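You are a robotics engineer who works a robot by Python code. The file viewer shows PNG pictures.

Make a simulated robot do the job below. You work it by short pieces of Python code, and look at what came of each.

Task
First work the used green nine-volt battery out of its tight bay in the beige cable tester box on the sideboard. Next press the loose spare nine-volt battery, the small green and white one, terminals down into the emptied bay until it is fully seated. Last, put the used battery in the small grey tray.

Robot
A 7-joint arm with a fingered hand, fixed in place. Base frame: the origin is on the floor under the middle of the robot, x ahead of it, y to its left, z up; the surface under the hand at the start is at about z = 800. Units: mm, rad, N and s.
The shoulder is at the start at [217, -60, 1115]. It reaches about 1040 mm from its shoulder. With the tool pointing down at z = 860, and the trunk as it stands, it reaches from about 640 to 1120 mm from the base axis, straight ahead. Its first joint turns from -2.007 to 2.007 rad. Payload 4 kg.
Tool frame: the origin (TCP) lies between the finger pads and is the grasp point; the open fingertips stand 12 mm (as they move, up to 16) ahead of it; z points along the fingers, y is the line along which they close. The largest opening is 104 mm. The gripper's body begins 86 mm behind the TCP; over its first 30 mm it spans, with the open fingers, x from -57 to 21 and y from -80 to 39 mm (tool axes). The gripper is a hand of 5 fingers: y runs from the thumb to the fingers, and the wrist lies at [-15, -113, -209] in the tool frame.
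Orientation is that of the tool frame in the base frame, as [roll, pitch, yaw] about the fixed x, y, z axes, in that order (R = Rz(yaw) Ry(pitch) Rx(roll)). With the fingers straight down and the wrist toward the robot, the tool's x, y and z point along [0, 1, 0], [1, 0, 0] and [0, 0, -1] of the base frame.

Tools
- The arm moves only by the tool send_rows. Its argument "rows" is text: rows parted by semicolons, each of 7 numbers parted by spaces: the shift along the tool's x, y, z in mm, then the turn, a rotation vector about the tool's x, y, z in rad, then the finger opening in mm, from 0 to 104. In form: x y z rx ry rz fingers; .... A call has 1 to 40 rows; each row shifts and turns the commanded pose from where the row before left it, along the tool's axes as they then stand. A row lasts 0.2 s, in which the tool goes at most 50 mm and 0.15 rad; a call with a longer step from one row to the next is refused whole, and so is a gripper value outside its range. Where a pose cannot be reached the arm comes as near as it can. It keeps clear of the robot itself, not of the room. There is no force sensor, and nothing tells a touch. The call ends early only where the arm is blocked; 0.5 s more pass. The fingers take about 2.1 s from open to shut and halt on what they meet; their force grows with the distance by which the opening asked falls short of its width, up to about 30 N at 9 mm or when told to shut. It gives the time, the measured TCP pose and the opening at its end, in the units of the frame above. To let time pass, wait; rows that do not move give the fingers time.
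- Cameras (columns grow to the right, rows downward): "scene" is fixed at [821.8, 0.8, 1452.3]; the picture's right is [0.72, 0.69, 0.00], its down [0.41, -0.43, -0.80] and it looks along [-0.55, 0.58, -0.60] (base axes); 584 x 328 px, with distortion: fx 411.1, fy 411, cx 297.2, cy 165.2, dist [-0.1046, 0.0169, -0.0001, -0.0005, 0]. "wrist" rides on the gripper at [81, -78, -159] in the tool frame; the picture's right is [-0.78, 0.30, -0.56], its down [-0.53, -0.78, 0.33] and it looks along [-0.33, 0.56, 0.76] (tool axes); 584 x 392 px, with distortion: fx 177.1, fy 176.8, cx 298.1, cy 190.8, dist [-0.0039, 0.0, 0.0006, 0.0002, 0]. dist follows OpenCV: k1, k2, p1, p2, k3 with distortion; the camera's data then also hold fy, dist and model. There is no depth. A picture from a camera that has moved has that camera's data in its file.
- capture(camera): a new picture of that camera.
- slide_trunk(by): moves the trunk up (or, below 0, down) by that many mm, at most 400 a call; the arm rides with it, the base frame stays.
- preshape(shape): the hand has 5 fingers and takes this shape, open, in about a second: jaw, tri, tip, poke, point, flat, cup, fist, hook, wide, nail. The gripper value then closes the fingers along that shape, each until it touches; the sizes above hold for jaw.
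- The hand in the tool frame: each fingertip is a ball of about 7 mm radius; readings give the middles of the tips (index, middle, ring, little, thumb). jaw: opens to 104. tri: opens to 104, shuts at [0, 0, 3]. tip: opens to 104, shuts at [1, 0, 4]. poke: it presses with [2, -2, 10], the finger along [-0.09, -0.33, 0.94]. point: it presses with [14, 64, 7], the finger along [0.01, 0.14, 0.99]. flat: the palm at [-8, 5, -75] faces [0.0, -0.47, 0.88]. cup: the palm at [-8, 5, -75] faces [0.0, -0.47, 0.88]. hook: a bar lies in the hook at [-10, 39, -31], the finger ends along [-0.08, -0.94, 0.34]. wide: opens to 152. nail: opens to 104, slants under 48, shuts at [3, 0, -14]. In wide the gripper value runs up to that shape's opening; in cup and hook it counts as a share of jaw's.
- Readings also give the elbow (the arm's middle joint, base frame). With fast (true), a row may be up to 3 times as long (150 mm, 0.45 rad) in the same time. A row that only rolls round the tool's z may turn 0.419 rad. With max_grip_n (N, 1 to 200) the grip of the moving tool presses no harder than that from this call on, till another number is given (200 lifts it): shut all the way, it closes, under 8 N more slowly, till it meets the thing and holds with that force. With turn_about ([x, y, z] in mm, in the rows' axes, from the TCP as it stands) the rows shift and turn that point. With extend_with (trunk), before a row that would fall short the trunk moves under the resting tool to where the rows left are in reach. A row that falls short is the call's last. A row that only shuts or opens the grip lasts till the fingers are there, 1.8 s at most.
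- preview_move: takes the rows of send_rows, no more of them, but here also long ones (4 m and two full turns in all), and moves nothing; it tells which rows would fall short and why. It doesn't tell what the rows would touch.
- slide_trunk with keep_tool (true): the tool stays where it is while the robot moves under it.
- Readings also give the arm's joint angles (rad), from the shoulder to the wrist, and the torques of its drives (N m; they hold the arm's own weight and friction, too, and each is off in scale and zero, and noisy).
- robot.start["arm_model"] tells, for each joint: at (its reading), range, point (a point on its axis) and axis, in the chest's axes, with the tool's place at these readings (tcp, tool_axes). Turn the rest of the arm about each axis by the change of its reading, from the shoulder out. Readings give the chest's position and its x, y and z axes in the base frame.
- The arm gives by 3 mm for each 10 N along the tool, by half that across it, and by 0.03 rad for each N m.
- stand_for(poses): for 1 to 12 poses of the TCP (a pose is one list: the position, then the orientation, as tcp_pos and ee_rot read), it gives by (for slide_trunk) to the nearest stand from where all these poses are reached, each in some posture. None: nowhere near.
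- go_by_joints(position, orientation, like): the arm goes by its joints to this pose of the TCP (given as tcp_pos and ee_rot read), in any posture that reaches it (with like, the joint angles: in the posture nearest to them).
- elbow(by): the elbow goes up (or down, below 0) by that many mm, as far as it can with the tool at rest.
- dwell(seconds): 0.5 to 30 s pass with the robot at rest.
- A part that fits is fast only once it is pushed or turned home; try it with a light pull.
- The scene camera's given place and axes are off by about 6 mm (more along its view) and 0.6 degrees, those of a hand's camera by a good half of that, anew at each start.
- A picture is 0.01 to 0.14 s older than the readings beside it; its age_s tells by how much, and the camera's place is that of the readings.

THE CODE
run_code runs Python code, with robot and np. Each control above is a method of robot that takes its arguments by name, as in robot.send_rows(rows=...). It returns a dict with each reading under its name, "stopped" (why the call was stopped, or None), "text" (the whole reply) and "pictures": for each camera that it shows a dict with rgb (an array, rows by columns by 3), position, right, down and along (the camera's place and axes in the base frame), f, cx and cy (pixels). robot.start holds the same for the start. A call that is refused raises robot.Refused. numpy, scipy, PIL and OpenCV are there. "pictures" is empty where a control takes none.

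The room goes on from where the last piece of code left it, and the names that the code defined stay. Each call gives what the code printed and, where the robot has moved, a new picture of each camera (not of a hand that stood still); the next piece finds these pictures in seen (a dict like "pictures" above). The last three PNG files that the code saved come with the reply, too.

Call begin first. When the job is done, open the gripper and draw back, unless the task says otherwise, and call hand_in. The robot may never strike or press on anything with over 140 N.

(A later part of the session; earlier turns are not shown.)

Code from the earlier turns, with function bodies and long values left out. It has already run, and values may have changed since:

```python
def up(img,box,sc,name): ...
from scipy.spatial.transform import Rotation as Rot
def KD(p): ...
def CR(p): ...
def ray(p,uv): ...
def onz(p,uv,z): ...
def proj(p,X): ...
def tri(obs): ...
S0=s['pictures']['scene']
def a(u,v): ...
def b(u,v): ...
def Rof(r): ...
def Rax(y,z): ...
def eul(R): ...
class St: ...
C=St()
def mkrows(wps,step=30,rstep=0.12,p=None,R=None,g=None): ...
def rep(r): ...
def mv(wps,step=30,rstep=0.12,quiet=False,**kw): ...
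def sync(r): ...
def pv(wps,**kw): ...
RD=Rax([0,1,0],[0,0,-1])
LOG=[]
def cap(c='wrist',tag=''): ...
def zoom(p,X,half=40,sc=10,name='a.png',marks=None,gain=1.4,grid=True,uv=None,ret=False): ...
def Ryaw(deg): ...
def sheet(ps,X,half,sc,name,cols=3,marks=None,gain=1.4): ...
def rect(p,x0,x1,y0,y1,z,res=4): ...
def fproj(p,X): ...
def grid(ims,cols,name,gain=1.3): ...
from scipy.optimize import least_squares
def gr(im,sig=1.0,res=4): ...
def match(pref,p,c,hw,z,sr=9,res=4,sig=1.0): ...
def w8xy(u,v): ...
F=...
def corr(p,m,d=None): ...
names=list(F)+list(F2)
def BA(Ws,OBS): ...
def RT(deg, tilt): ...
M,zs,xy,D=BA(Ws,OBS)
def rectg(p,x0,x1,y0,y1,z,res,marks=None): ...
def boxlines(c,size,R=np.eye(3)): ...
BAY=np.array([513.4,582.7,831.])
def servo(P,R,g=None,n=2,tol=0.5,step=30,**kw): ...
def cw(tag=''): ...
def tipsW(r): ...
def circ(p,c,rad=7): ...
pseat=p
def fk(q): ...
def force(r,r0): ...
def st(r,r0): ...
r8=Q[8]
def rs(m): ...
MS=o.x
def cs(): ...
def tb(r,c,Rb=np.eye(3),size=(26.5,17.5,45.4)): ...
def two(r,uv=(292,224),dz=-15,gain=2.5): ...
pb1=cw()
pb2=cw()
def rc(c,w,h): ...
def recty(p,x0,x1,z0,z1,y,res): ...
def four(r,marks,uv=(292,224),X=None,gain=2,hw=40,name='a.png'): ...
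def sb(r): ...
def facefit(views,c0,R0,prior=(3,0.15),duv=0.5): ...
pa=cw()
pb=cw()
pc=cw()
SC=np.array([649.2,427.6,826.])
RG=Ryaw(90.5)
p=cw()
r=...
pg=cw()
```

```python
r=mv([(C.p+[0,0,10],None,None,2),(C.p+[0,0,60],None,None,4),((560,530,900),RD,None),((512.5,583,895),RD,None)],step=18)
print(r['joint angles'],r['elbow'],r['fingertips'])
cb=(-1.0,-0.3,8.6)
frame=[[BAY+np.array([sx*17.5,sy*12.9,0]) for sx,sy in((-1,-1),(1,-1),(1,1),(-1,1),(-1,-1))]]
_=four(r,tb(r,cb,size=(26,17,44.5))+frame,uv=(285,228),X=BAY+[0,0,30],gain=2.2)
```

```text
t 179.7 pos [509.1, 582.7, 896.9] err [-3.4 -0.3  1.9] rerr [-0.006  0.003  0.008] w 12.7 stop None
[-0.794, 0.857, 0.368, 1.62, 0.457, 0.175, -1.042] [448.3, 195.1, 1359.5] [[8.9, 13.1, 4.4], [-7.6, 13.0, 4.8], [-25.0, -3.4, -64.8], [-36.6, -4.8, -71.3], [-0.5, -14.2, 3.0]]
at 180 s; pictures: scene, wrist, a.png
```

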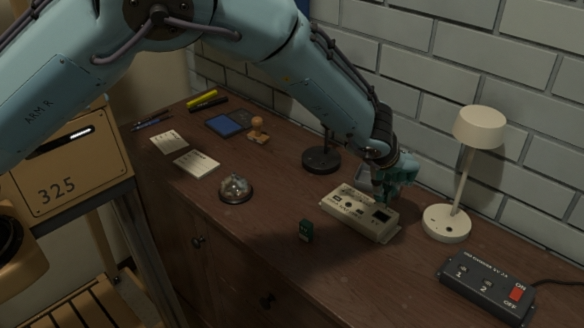

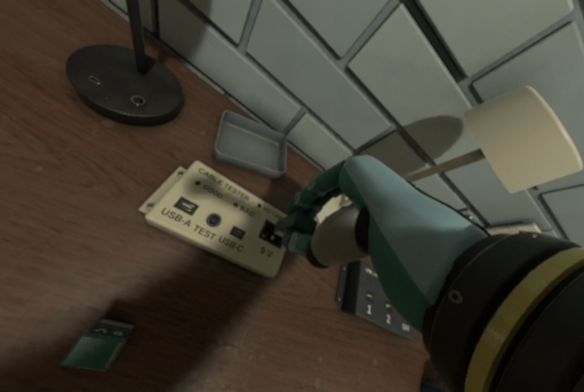

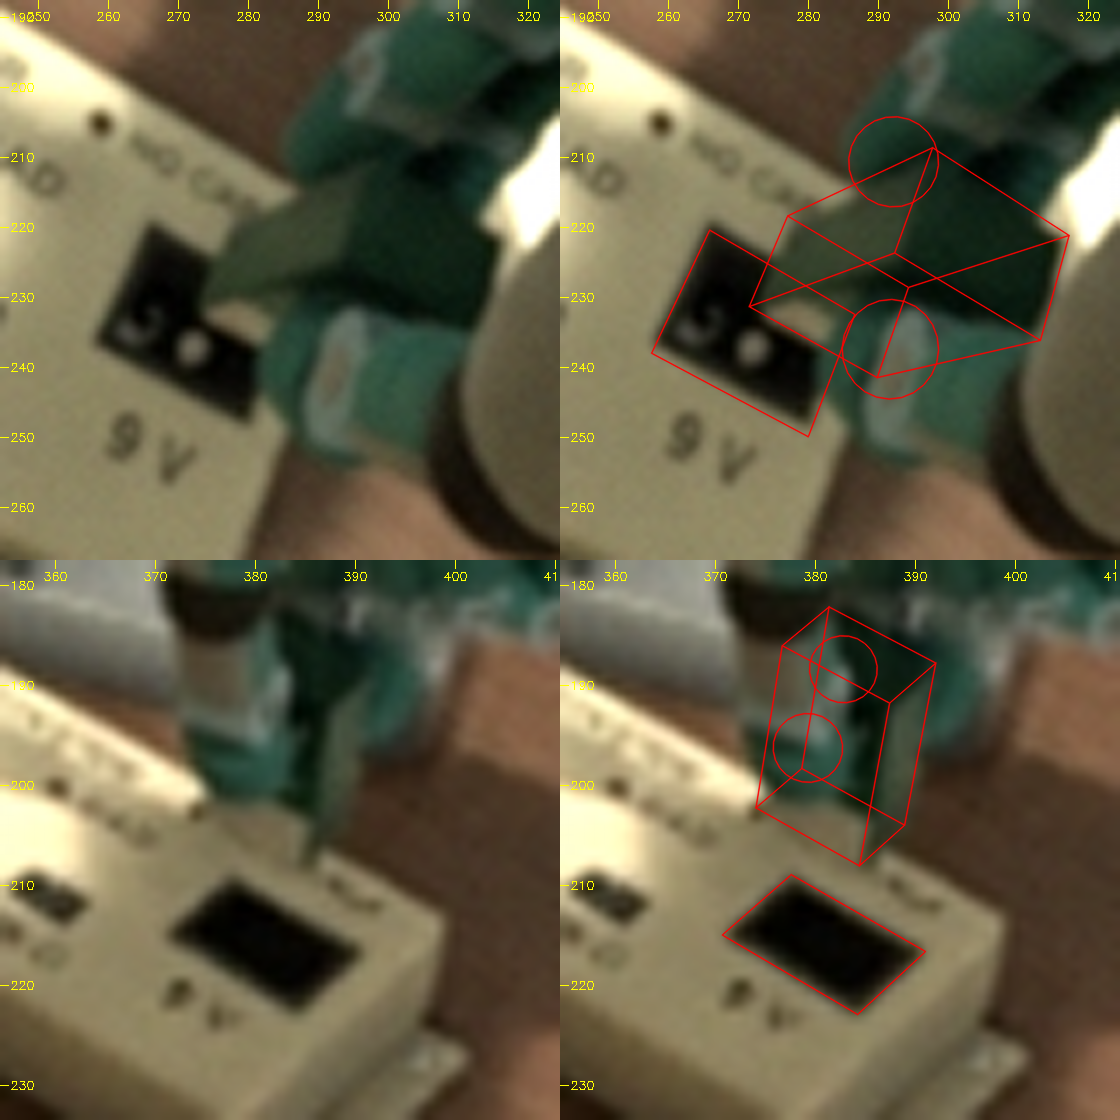

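```python
def locate(p,quiet=False):
    ob=[]
    for n,(c0,hw) in F.items():
        c=xy[names.index(n)];X,sc=match(r8,p,c,hw,831,sr=6,sig=1.4)
        if sc>0.85: ob.append((np.r_[c,831],fproj(p,X)[0]))
    z6=np.zeros(6)
    def res(d): q=corr(p,z6,d);return np.r_[np.ravel([(fproj(q,X)[0]-uv)/0.15 for X,uv in ob]),d[:3]/1.0,d[3:]/0.0015]
    o=least_squares(res,z6,x_scale='jac');q=corr(p,z6,o.x)
    if not quiet: print('n',len(ob),'d',o.x[:3].round(1),o.x[3:].round(4),'rms',(np.sqrt(np.mean(o.fun[:-6]**2))*.15).round(2))
    return q
# camera-in-tool from the log
ws=[p for p in LOG if p['cam']=='wrist']
TC=np.median([p['Rt'].T@(corr(p,M)['position']-p['tcp']) for p in ws],0)
RC=Rot.from_matrix(np.array([p['Rt'].T@CR(corr(p,M)).T for p in ws])).mean().as_matrix()
print(TC,np.std([p['Rt'].T@(corr(p,M)['position']-p['tcp']) for p in ws],0))
def toolof(q):
    R=CR(q).T@RC.T;return q['position']-R@TC,R
ref=[]
for p in ws:
    if abs(p['tcp'][0]-512.5)<2.5 and abs(p['tcp'][1]-582.5)<2 and p['tcp'][2]<870:
        q=locate(corr(p,M));t,R=toolof(q);print(p['tcp'],'->',t.round(1),Rot.from_matrix(R@RD.T).as_rotvec().round(3));ref.append(q)
q=locate(cw());t,R=toolof(q);print('now',t.round(1),Rot.from_matrix(R@RD.T).as_rotvec().round(3))
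grid([zoom(p,None,(28,22),14,None,uv=(292,224),gain=2.5,ret=True) for p in (ref[-3],ref[-2],ref[-1],q)],2,'a.png',1)
```

```text
[  78.9    -75.864 -153.701] [0.808 0.731 0.807]
n 8 d [-0.7 -0.3  0.7] [-0. -0.  0.] rms 0.11
[514.3 582.4 848.4] -> [514.1 581.5 848.2] [0.005 0.001 0.003]
n 8 d [-0.4  0.3 -0.1] [-0. -0.  0.] rms 0.1
[514.4 581.8 848.4] -> [513.6 581.2 848.7] [ 0.004 -0.     0.003]
n 8 d [ 0.7 -0.5  0.4] [ 0.    -0.001 -0.001] rms 0.08
[512.  582.9 847. ] -> [511.4 581.9 848.1] [0.004 0.    0.003]
n 8 d [0.  0.5 0.7] [ 0.    -0.001  0.001] rms 0.1
[513.4 582.8 850.5] -> [512.5 581.8 851.6] [0.004 0.002 0.003]
n 9 d [-0.5 -0.4  0.1] [-0.    -0.     0.002] rms 0.13
[512.2 582.5 858.9] -> [512.3 581.8 859.1] [0.007 0.    0.004]
n 9 d [ 1.  -0.9  1.5] [ 0.    -0.001  0.   ] rms 0.1
[512.5 582.2 861.8] -> [511.9 581.4 863.6] [0.005 0.001 0.003]
n 9 d [ 0.2 -0.4  1.5] [ 0.     0.    -0.001] rms 0.11
[511.7 582.4 866.1] -> [511.7 582.4 867.7] [0.003 0.    0.004]
n 9 d [ 0.3 -1.7  0.3] [-0.001 -0.     0.   ] rms 0.11
now [509.4 580.8 897. ] [-0.007  0.004  0.007]
at 180 s; pictures: a.png
```

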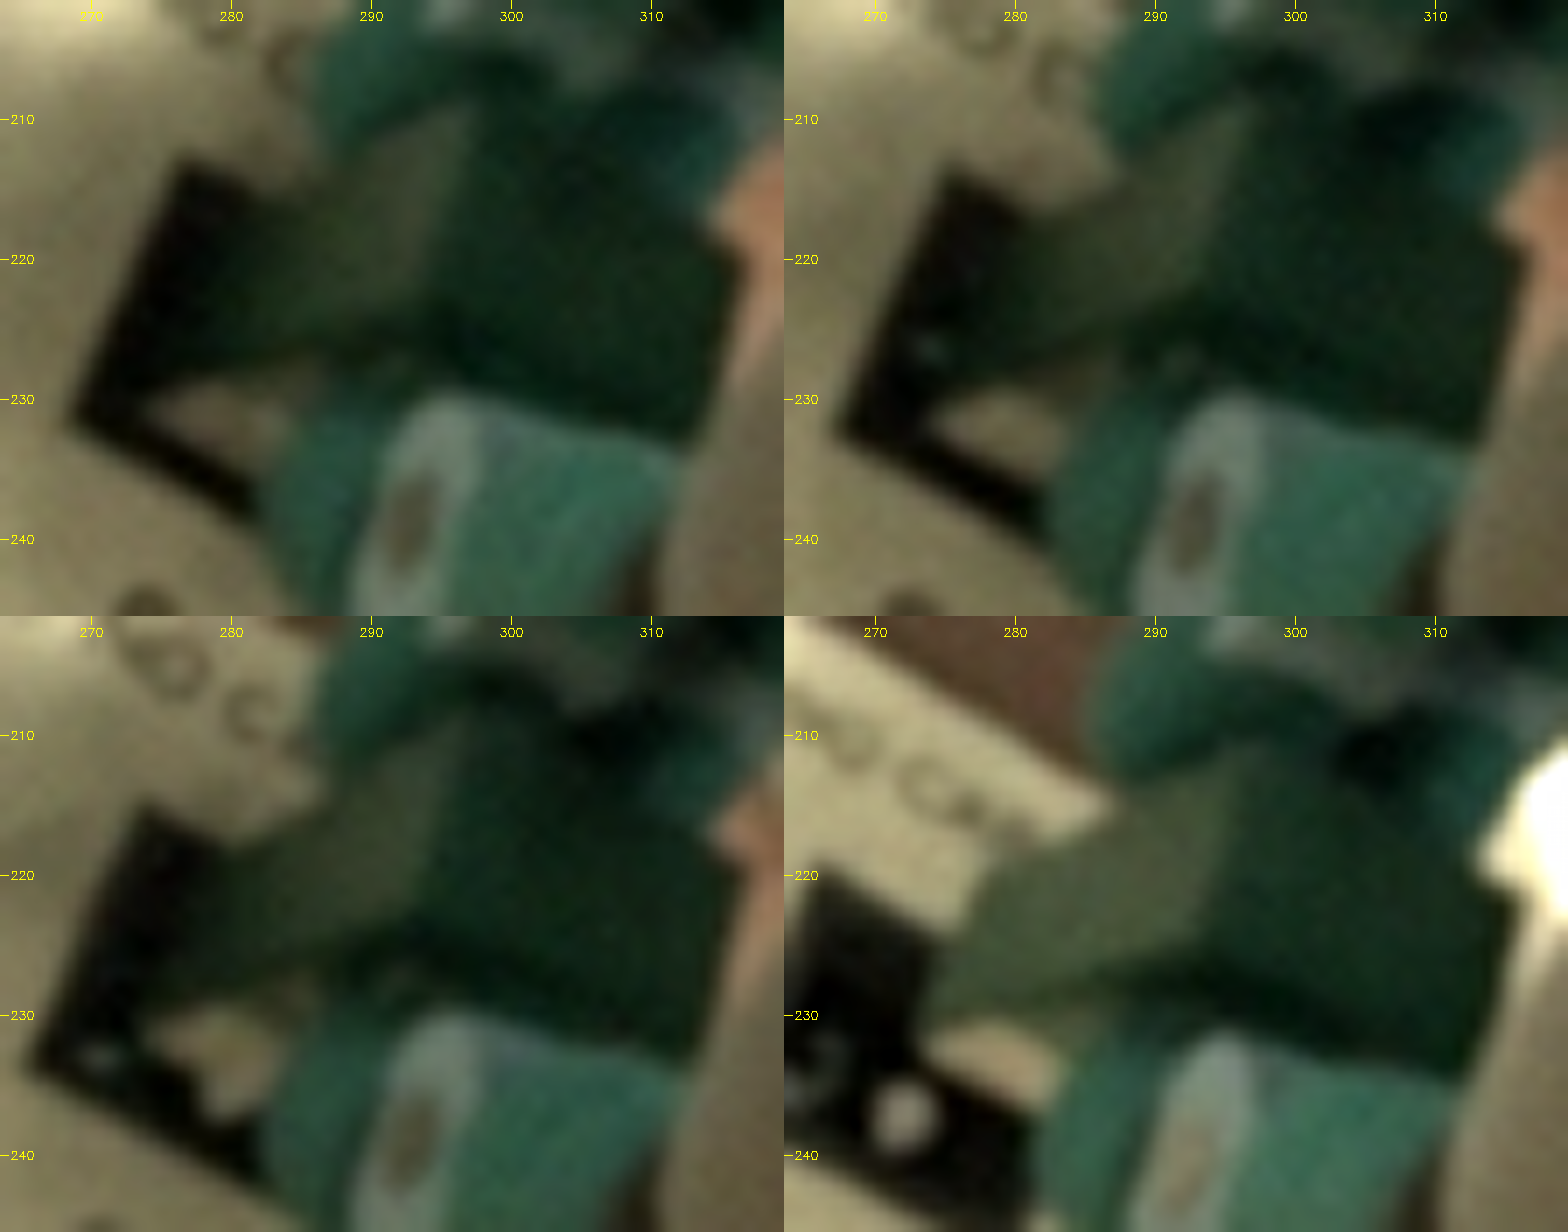

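```python
BT=np.array([-1.3,-0.7,30.7])
def state(quiet=False):
    q=locate(cw(),quiet=True);t,R=toolof(q);B=t+R@BT
    if not quiet: print('   tool',t.round(1),'rot',Rot.from_matrix(R@RD.T).as_rotvec().round(3),'bottom-BAY',(B-BAY).round(1))
    return q,t,R,B-BAY
RI=Rot.from_rotvec([-0.008,-0.003,0.003]).as_matrix()@RD
q,t,R,e=state()
for zt in (16,9,8):
    dR=RI@R.T
    r=mv([(C.p+[-e[0],-e[1],zt-e[2]],dR@C.R if zt==16 else None,None,3)]);q,t,R,e=state()
r0=r
_=four(r,boxlines(t+R@(BT-[0,0,22.25]),(26,17,44.5),R)+frame,uv=(285,228),X=BAY+[0,0,20],gain=2.2)
```

```text
tool [509.4 580.8 897. ] rot [-0.007  0.004  0.007] bottom-BAY [-2.8 -2.8 35.3]
t 180.9 pos [513.5, 583.1, 878.9] err [-1.8 -2.7  3.2] rerr [0.005 0.005 0.001] w 12.7 stop None
   tool [512.9 583.2 879.2] rot [-0.    -0.004 -0.002] bottom-BAY [ 0.9 -0.2 17.5]
t 181.8 pos [512.1, 582.9, 871.5] err [-2.3 -3.2  4.3] rerr [0.003 0.005 0.003] w 12.7 stop None
   tool [511.2 583.3 870.7] rot [-0.    -0.004 -0.001] bottom-BAY [-0.8 -0.1  9. ]
t 182.7 pos [513.2, 583.6, 868.5] err [-2.  -2.6  2.3] rerr [ 0.002  0.005 -0.   ] w 12.7 stop None
   tool [513.  583.3 869.1] rot [ 0.002 -0.002 -0.002] bottom-BAY [ 1.  -0.   7.4]
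at 183 s; pictures: scene, wrist, a.png
```

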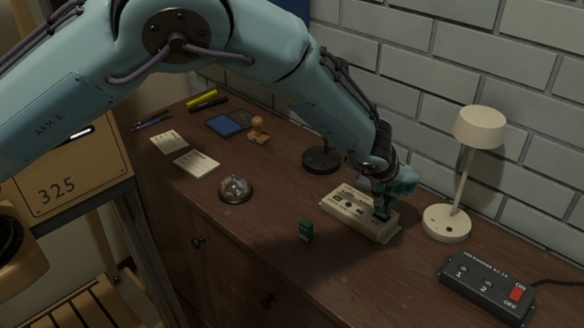

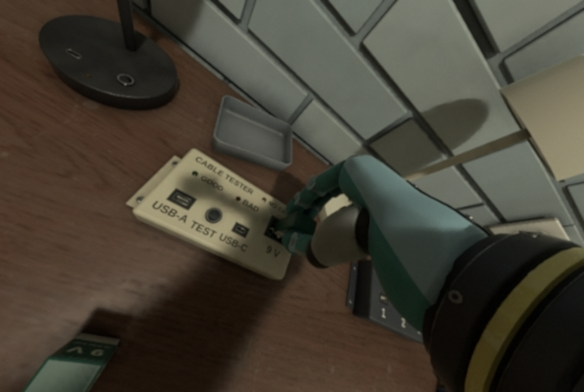

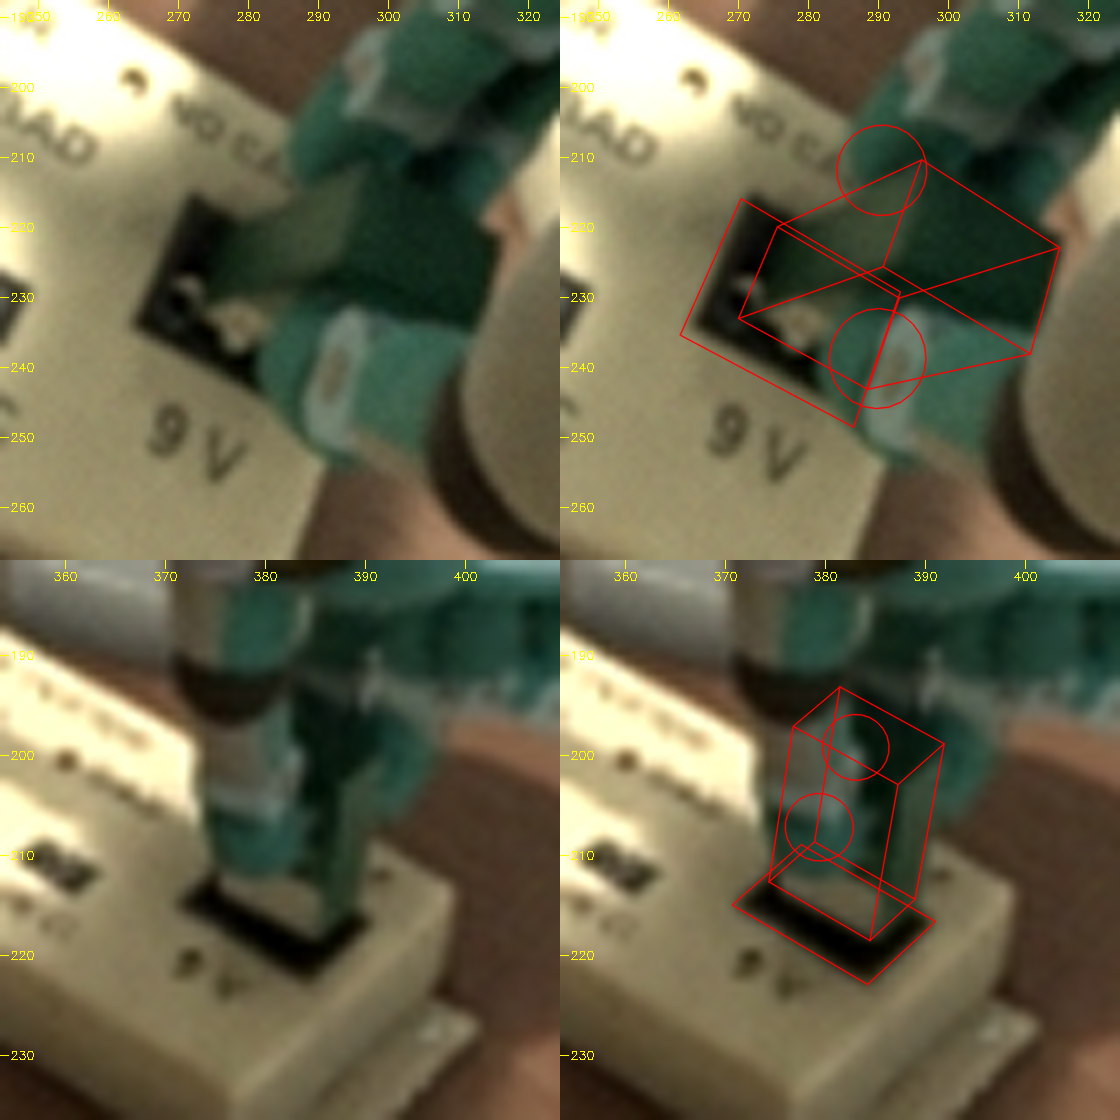

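```python
off0=t[2]-C.p[2]
for i in range(7):
    k=0.5 if e[2]>-1 else 0.0
    r=mv([(C.p+[-k*e[0],-k*e[1],-2],None,None,2)],quiet=True);q,t,R,e=state();lag=t[2]-C.p[2]-off0;f=force(r,r0);print('lag %.1f'%lag,'F',f)
    if lag>2.8 or f[2]<-6: break
_=four(r,frame,uv=(285,228),X=BAY+[0,0,20],gain=2.2)
```

```text
tool [513.1 583.4 867.7] rot [ 0.001 -0.002 -0.002] bottom-BAY [1.1 0.1 6. ]
lag 0.6 F [-0.1 -0.8  0.7]
   tool [511.6 583.6 865.2] rot [ 0.    -0.003 -0.001] bottom-BAY [-0.4  0.3  3.5]
lag 0.1 F [-0.4 -1.3  0.8]
   tool [511.7 583.7 863.5] rot [-0.001 -0.002 -0.001] bottom-BAY [-0.4  0.3  1.8]
lag 0.4 F [-0.4 -1.7  0.8]
   tool [511.7 583.7 862.5] rot [ 0.003 -0.002 -0.001] bottom-BAY [-0.3  0.4  0.8]
lag 1.4 F [-0.5 -1.8  0.6]
   tool [512.3 583.2 861.4] rot [ 0.001 -0.003 -0.001] bottom-BAY [ 0.3 -0.2 -0.3]
lag 2.3 F [-0.3 -0.7 -2.5]
   tool [511.1 583.6 860.3] rot [ 0.002 -0.004  0.   ] bottom-BAY [-0.9  0.2 -1.4]
lag 3.2 F [ 0.2 -2.1 -3.3]
at 186 s; pictures: scene, wrist, a.png
```

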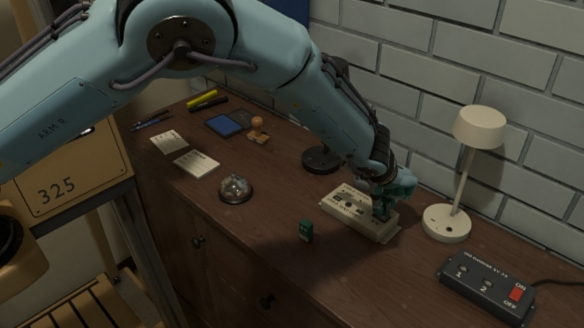

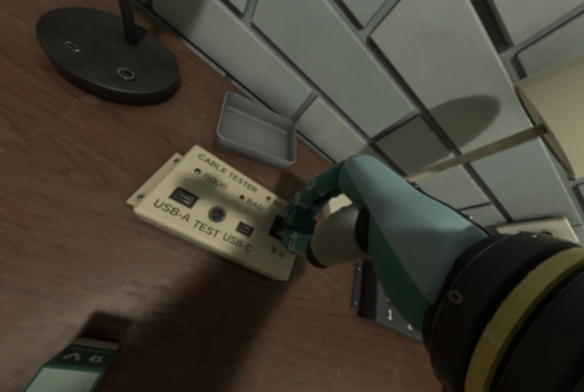

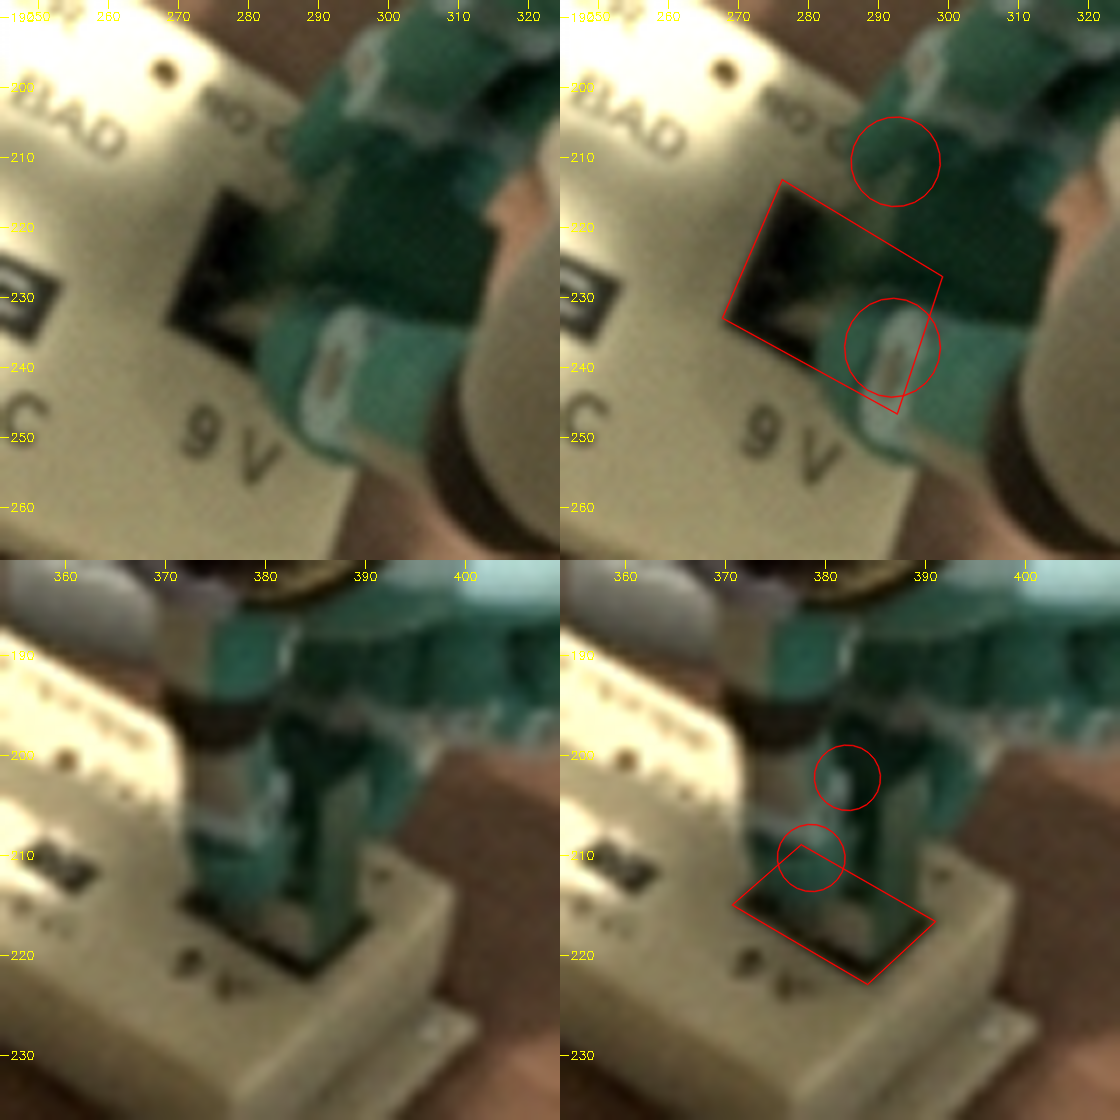

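```python
qc=q;sc_c=corr(LOG[-1],MS)
r=mv([(C.p+[0,0,12],None,None,3)]);q,t,R,e=state()
wl=[p for p in LOG if p['cam']=='wrist']
def avg(n=4,c='wrist'):
    ps_=[cap(c) for i in range(n)];p=dict(ps_[0]);p['rgb']=np.mean([x['rgb'].astype(float) for x in ps_],0).round().astype(np.uint8);return corr(p,M if c=='wrist' else MS)
qa=avg();sa=avg(c='scene')
before=[p for p in wl if abs(p['tcp'][2]-868.5)<0.05][0]
grid([zoom(p,None,(28,22),10,None,uv=(292,224),gain=2.5,ret=True) for p in (before,qc,qa)]+[zoom(p,BAY+[0,0,22],(20,22),14,None,gain=2.5,ret=True)[88:528] for p in (corr([x for x in LOG if x['cam']=='scene'][-6],MS),sc_c,sa)],3,'a.png',1)
```

```text
t 187.5 pos [511.5, 583.1, 868.3] err [-3.  -2.7  2.1] rerr [ 0.004  0.004 -0.   ] w 12.5 stop None
   tool [512.1 583.1 869.1] rot [ 0.002 -0.004 -0.001] bottom-BAY [ 0.2 -0.2  7.5]
at 188 s; pictures: scene, wrist, a.png
```

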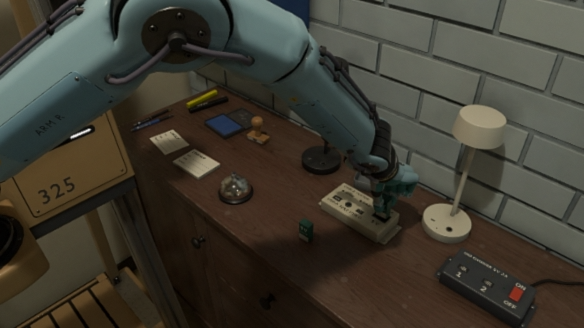

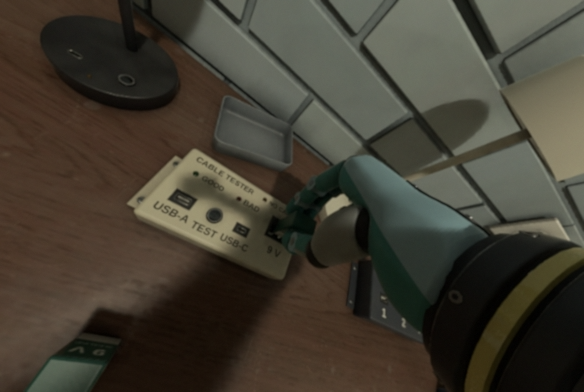

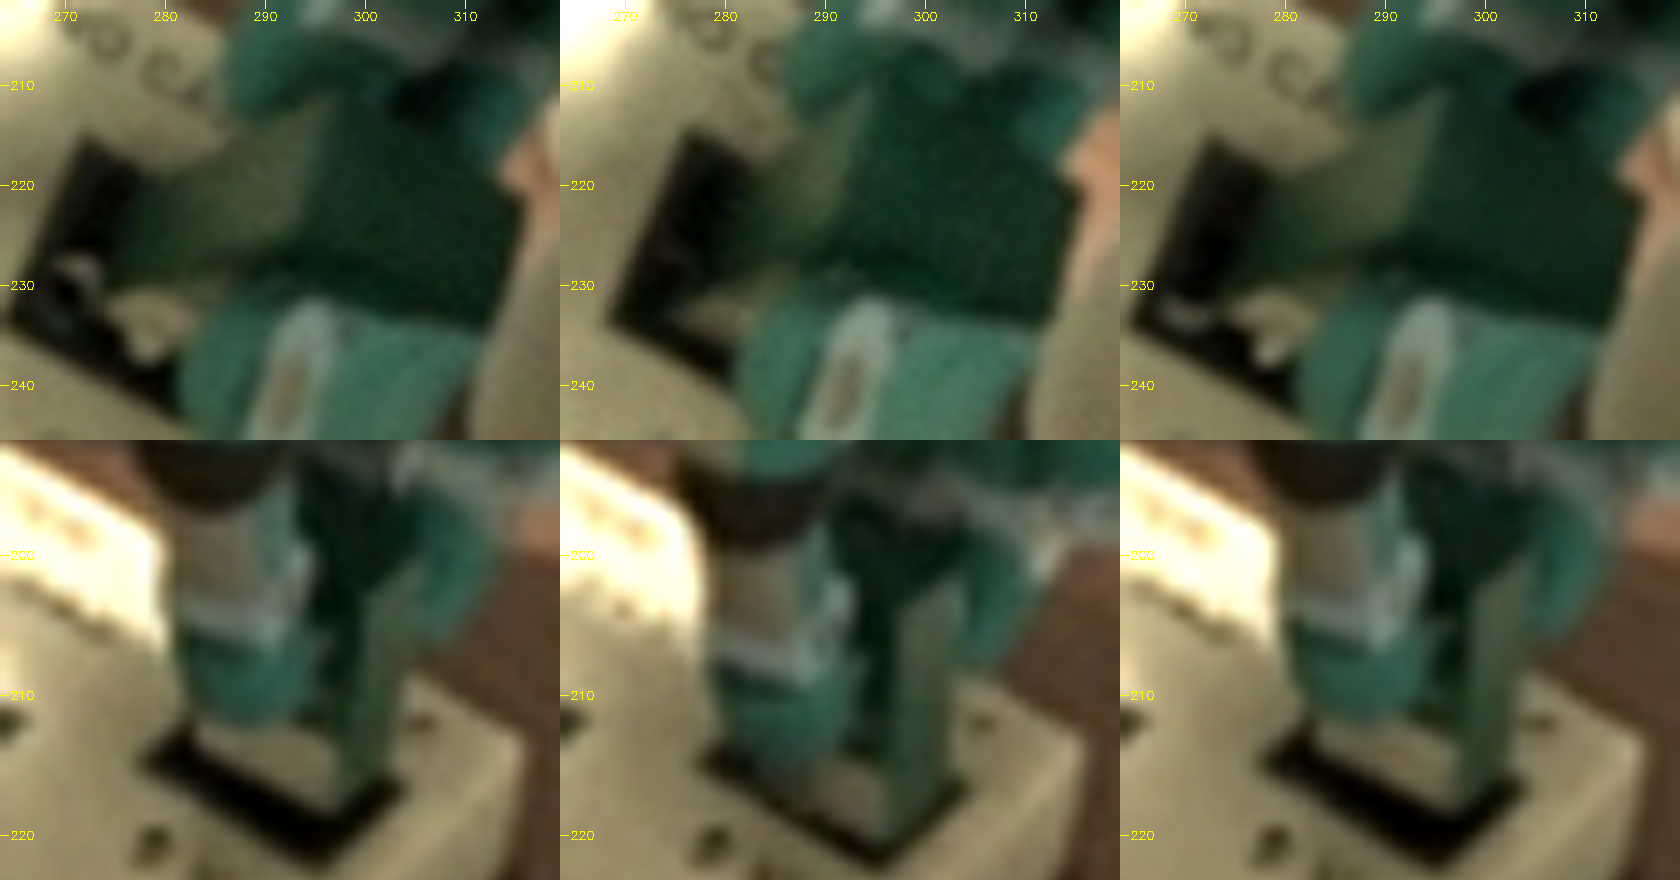

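```python
S0c=corr(S0,MS);mk=rc(BAY,26,17)+rc(BAY,35,25.8)
qb=locate(corr(before,M),True)
ims=[rectg(p,488,540,562,604,831,10,marks=mk) for p in (S0c,sc_c,sa,ref[-3],ref[-2],qc,ref[2],locate(pb1,True),locate(pb2,True))]
grid([(255*(i/255.)**0.6) for i in ims],3,'a.png',1.2)
```

```text
at 188 s; pictures: a.png
```

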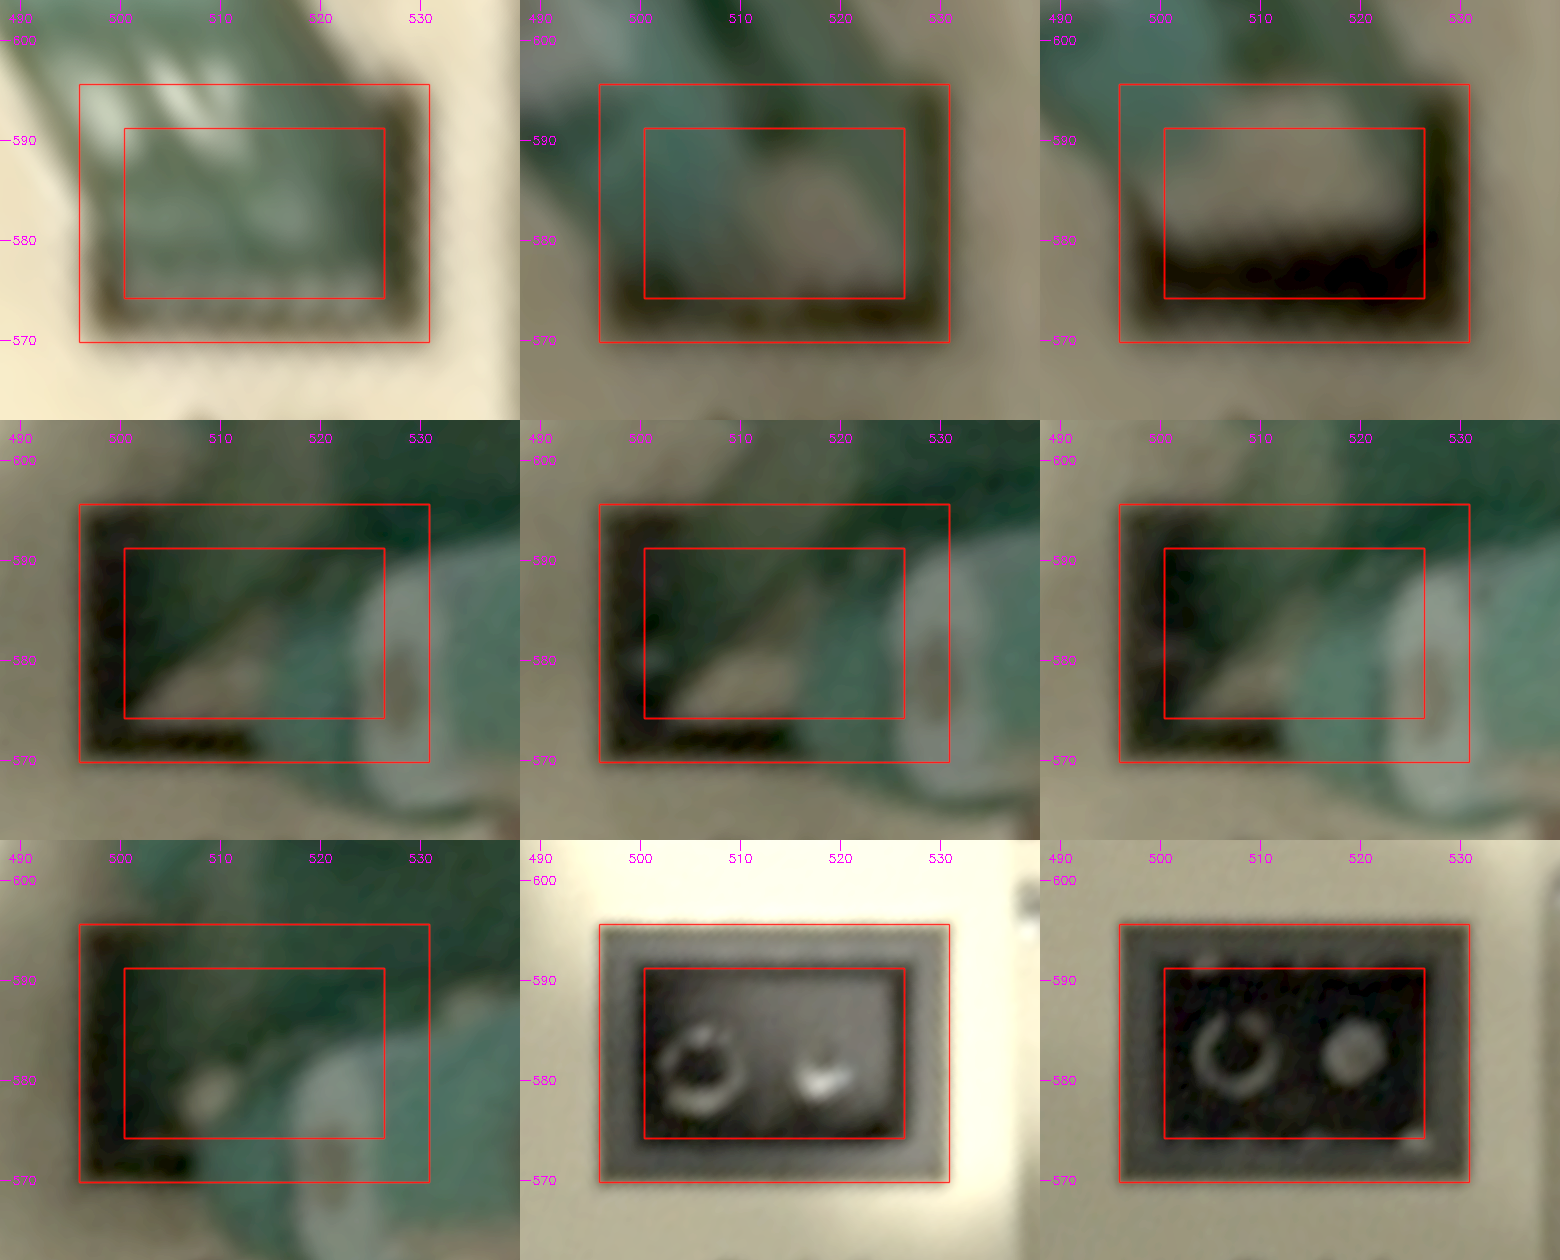

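```python
BT=np.array([-2.8,-0.7,30.7])
r=mv([(None,None,0,2)],max_grip_n=16,quiet=True)
q,t,R,e=state()
dR=Rot.from_rotvec([-0.006,0.018,0.003]).as_matrix()
Bw=t+R@BT;tn=Bw-dR@R@BT
r=mv([(C.p+(tn-t)+[-e[0],-e[1],0.5],dR@C.R,None,3)]);q,t,R,e=state()
r=mv([(C.p+[-0.7*e[0],-0.7*e[1],-3],None,None,2)]);q,t,R,e=state()
r0=r;off0=t[2]-C.p[2]
for i in range(6):
    k=0.4 if e[2]>1 else 0.0
    r=mv([(C.p+[-k*e[0],-k*e[1],-2],None,None,2)],quiet=True);q,t,R,e=state();lag=t[2]-C.p[2]-off0;f=force(r,r0);print('lag %.1f'%lag,'F',f)
    if lag>3 or f[2]<-6: break
def mouth(q):
    ps=cs();ims=[rectg(p,488,540,562,604,831,10,marks=mk) for p in (q,ps)]
    ims=[(255*(i/255.)**0.6)*1.2 for i in ims]
    ims+=[zoom(q,None,(26,21),10,None,uv=(292,224),gain=2.5,ret=True),zoom(ps,BAY+[0,0,18],(26,21),10,None,gain=2.5,ret=True)]
    grid(ims,2,'a.png',1)
mouth(q)
```

```text
tool [512.1 583.  869.4] rot [ 0.002 -0.004 -0.001] bottom-BAY [ 1.6 -0.4  7.7]
t 188.9 pos [511.8, 583.7, 869.3] err [-1.7 -2.7  2.5] rerr [-0.005 -0.001  0.009] w 12.2 stop None
   tool [511.1 583.5 870.2] rot [-0.012  0.01   0.008] bottom-BAY [ 0.2 -0.2  8.5]
t 189.7 pos [512.8, 583.8, 868.3] err [-0.5 -2.7  4.5] rerr [-0.005 -0.001  0.009] w 11.9 stop None
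   tool [511.2 583.4 867.5] rot [-0.013  0.01   0.007] bottom-BAY [ 0.3 -0.4  5.8]
   tool [510.6 584.1 865.5] rot [-0.012  0.009  0.007] bottom-BAY [-0.3  0.4  3.8]
lag -0.0 F [ 0.6  1.1 -0.7]
   tool [510.7 584.2 863.4] rot [-0.013  0.011  0.007] bottom-BAY [-0.2  0.4  1.7]
lag -0.1 F [ 0.3  0.3 -0.1]
   tool [510.6 584.1 862.6] rot [-0.012  0.009  0.008] bottom-BAY [-0.2  0.4  0.8]
lag 1.1 F [ 0.1  0.9 -1.3]
   tool [511.6 583.7 861.9] rot [-0.01   0.011  0.007] bottom-BAY [0.7 0.  0.2]
lag 2.4 F [-0.3 -0.1 -4.6]
   tool [511.3 583.5 861.8] rot [-0.009  0.01   0.007] bottom-BAY [ 0.4 -0.1  0.1]
lag 4.3 F [-0.5 -0.6 -5.3]
at 193 s; pictures: scene, wrist, a.png
```

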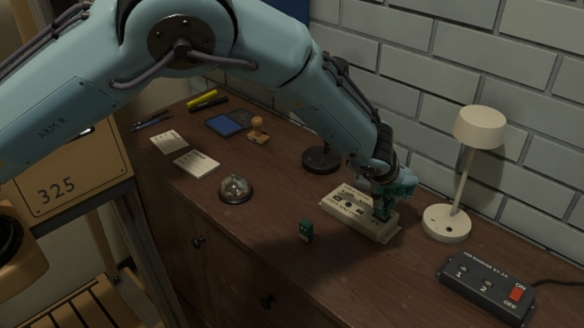

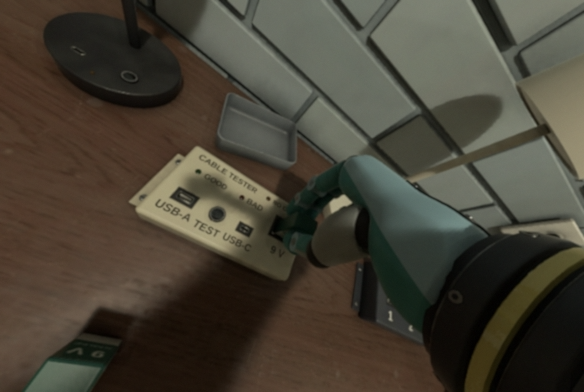

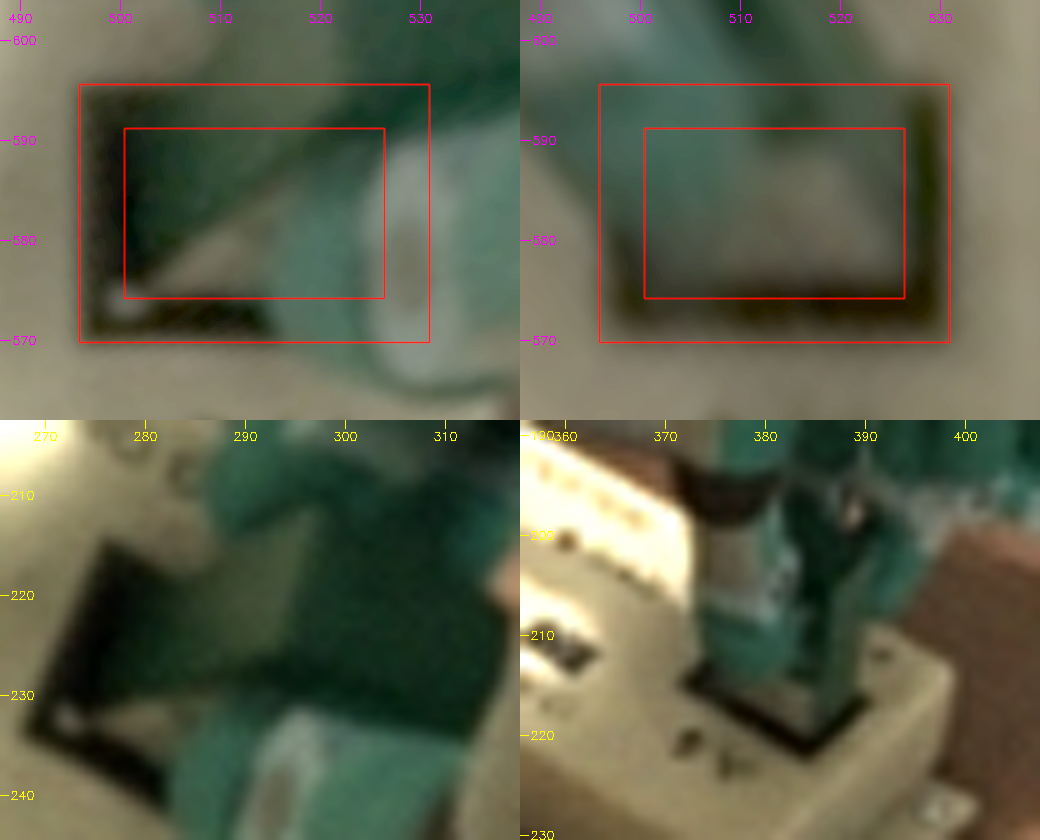

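```python
P0=C.p+[0,0,1.2]
r=mv([(P0,None,None,2)],quiet=True);q,t,R,e=state()
done=False
for rad in (1.2,2.2):
    for dx,dy in ((0,-1),(1,-1),(1,0),(1,1),(0,1),(-1,1),(-1,0),(-1,-1)):
        d=np.array([dx,dy,0.]);d*=rad/np.linalg.norm(d)
        r=mv([(P0+d,None,None,1)],quiet=True);print(d.round(1),end='');q,t,R,e=state()
        if e[2]<-1.3: done=True;break
    if done: break
print(done,force(r,r0));mouth(q)
```

```text
tool [511.1 583.6 861.6] rot [-0.009  0.01   0.008] bottom-BAY [ 0.2 -0.1 -0.2]
[ 0.  -1.2  0. ]   tool [510.9 583.3 861.5] rot [-0.008  0.01   0.008] bottom-BAY [ 0.  -0.3 -0.2]
[ 0.8 -0.8  0. ]   tool [510.9 583.1 861.6] rot [-0.008  0.01   0.008] bottom-BAY [ 0.  -0.5 -0.1]
[1.2 0.  0. ]   tool [511.6 583.8 861.7] rot [-0.01   0.01   0.006] bottom-BAY [0.7 0.1 0. ]
[0.8 0.8 0. ]   tool [511.7 583.8 861.8] rot [-0.011  0.01   0.007] bottom-BAY [0.8 0.1 0.1]
[0.  1.2 0. ]   tool [511.6 584.5 861.7] rot [-0.01   0.011  0.007] bottom-BAY [0.7 0.8 0. ]
[-0.8  0.8  0. ]   tool [510.2 584.4 861.6] rot [-0.009  0.01   0.007] bottom-BAY [-0.7  0.7 -0.1]
[-1.2  0.   0. ]   tool [510.1 584.3 861.6] rot [-0.008  0.01   0.007] bottom-BAY [-0.8  0.7 -0.1]
[-0.8 -0.8  0. ]   tool [510.2 583.9 861.3] rot [-0.01   0.01   0.008] bottom-BAY [-0.7  0.2 -0.4]
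[ 0.  -2.2  0. ]   tool [510.5 582.7 861.2] rot [-0.008  0.011  0.008] bottom-BAY [-0.4 -0.9 -0.5]
[ 1.6 -1.6  0. ]   tool [510.5 582.7 861.2] rot [-0.008  0.011  0.009] bottom-BAY [-0.4 -1.  -0.5]
[2.2 0.  0. ]   tool [512.5 582.7 857.8] rot [-0.012  0.011  0.008] bottom-BAY [ 1.6 -1.  -3.9]
True [1.9 1.6 0.4]
at 198 s; pictures: scene, wrist, a.png
```

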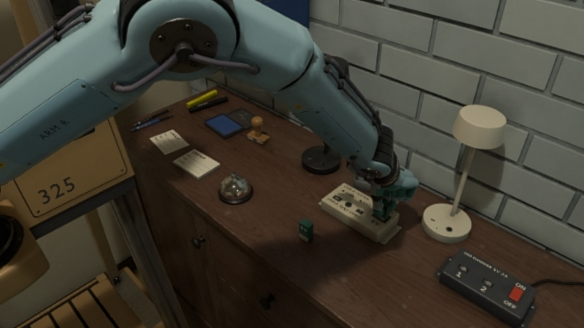

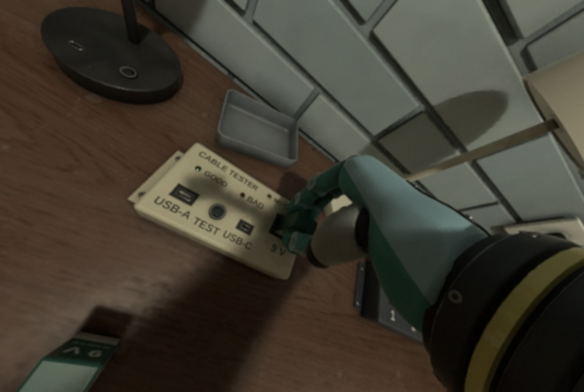

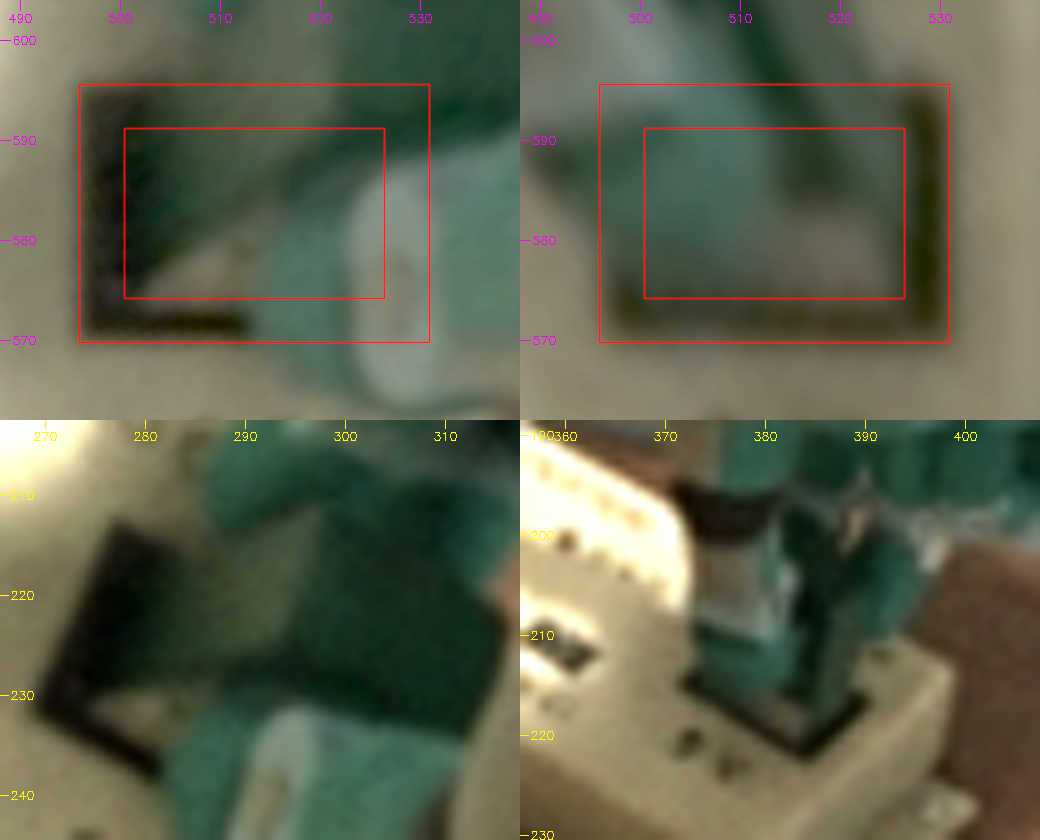

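```python
r=mv([(C.p+[-1.8,-0.4,-1],None,None,2)],quiet=True);q,t,R,e=state()
for i in range(7):
    r=mv([(C.p+[0,0,-2],None,None,2)],quiet=True);q,t,R,e=state();lag=t[2]-C.p[2]-off0;f=force(r,r0);print('lag %.1f'%lag,'F',f)
    if lag>4 or f[2]<-9: break
mouth(q)
```

```text
tool [511.5 582.9 857.4] rot [-0.012  0.01   0.007] bottom-BAY [ 0.6 -0.9 -4.3]
   tool [511.3 582.8 854.8] rot [-0.011  0.012  0.007] bottom-BAY [ 0.4 -0.9 -6.9]
lag -0.8 F [ 0.7  0.2 -0.6]
   tool [511.3 582.9 853.3] rot [-0.013  0.013  0.008] bottom-BAY [ 0.3 -0.9 -8.4]
lag -0.3 F [ 0.8  1.2 -0.2]
   tool [511.2 582.9 851.5] rot [-0.012  0.012  0.007] bottom-BAY [  0.3  -0.8 -10.2]
lag -0.1 F [ 0.8  1.6 -0.9]
   tool [511.2 582.9 851. ] rot [-0.011  0.01   0.006] bottom-BAY [  0.3  -0.8 -10.7]
lag 1.3 F [-0.3 -0.6 -1.6]
   tool [511.1 583.1 850.8] rot [-0.011  0.01   0.005] bottom-BAY [  0.3  -0.6 -11. ]
lag 3.1 F [ 0.1  0.5 -4.5]
   tool [510.7 583.  848.8] rot [-0.012  0.009  0.006] bottom-BAY [ -0.2  -0.8 -12.9]
lag 3.2 F [ 0.4 -2.4 -3.2]
   tool [510.7 583.2 848.4] rot [-0.012  0.009  0.007] bottom-BAY [ -0.2  -0.5 -13.3]
lag 4.8 F [ 1.5  0.8 -6.6]
at 203 s; pictures: scene, wrist, a.png
```

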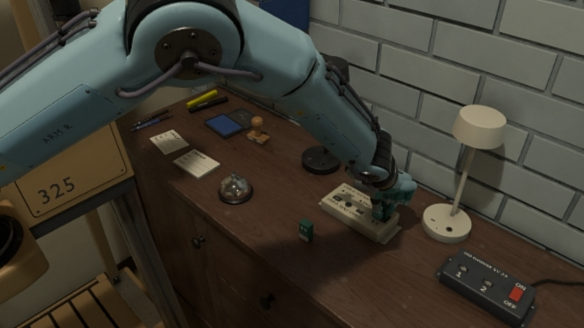

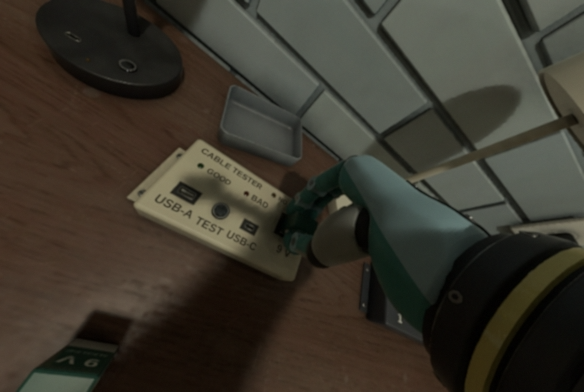

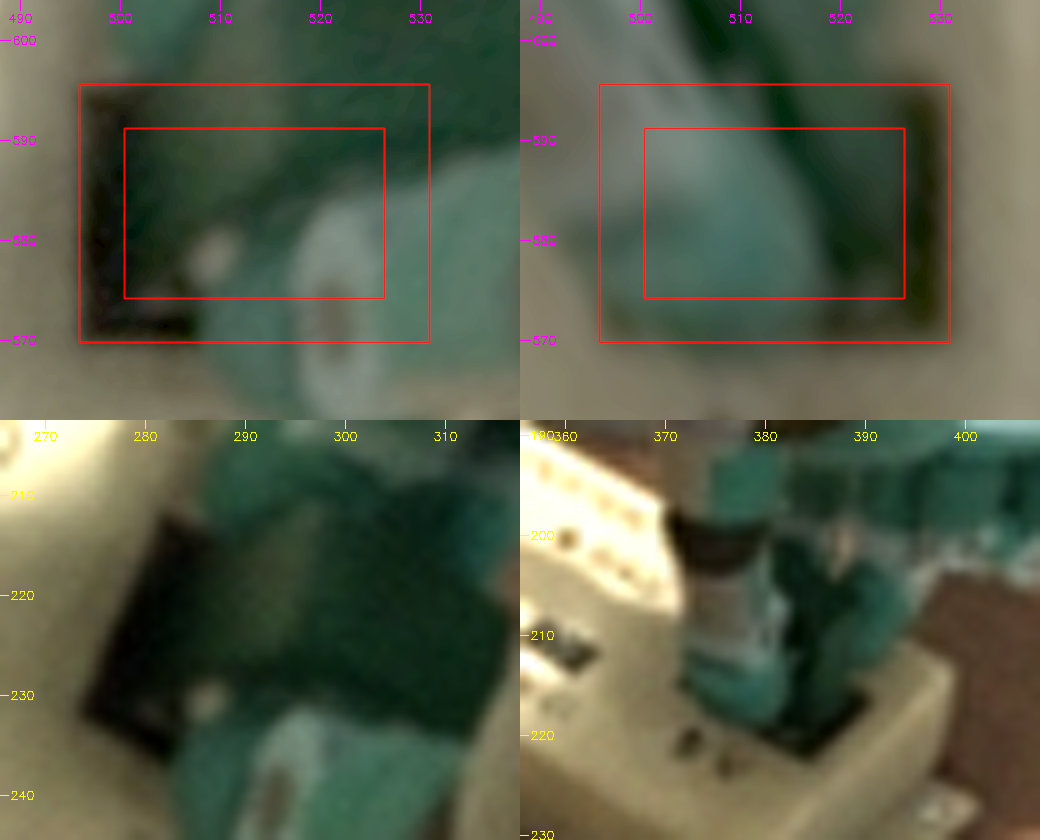

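```python
r=mv([(None,None,0,2)],max_grip_n=22,quiet=True)
for i in range(2):
    r=mv([(C.p+[0,0,-1.5],None,None,2)],quiet=True);q,t,R,e=state();lag=t[2]-C.p[2]-off0;f=force(r,r0);print('lag %.1f'%lag,'F',f,r['fingertips'][0],r['fingertips'][1],r['fingertips'][4])
    if f[2]<-16: break
mouth(q)
```

```text
tool [510.9 583.3 847.8] rot [-0.011  0.011  0.007] bottom-BAY [  0.   -0.4 -13.9]
lag 5.6 F [ 0.8  1.7 -8.9] [8.2, 11.9, 4.5] [-9.2, 12.2, 2.5] [-2.0, -13.6, 3.5]
   tool [510.9 583.5 847.5] rot [-0.01   0.011  0.007] bottom-BAY [ -0.   -0.2 -14.2]
lag 6.8 F [  0.6   1.3 -10.8] [8.2, 11.9, 4.5] [-9.2, 12.2, 2.5] [-2.0, -13.6, 3.5]
at 205 s; pictures: scene, wrist, a.png
```

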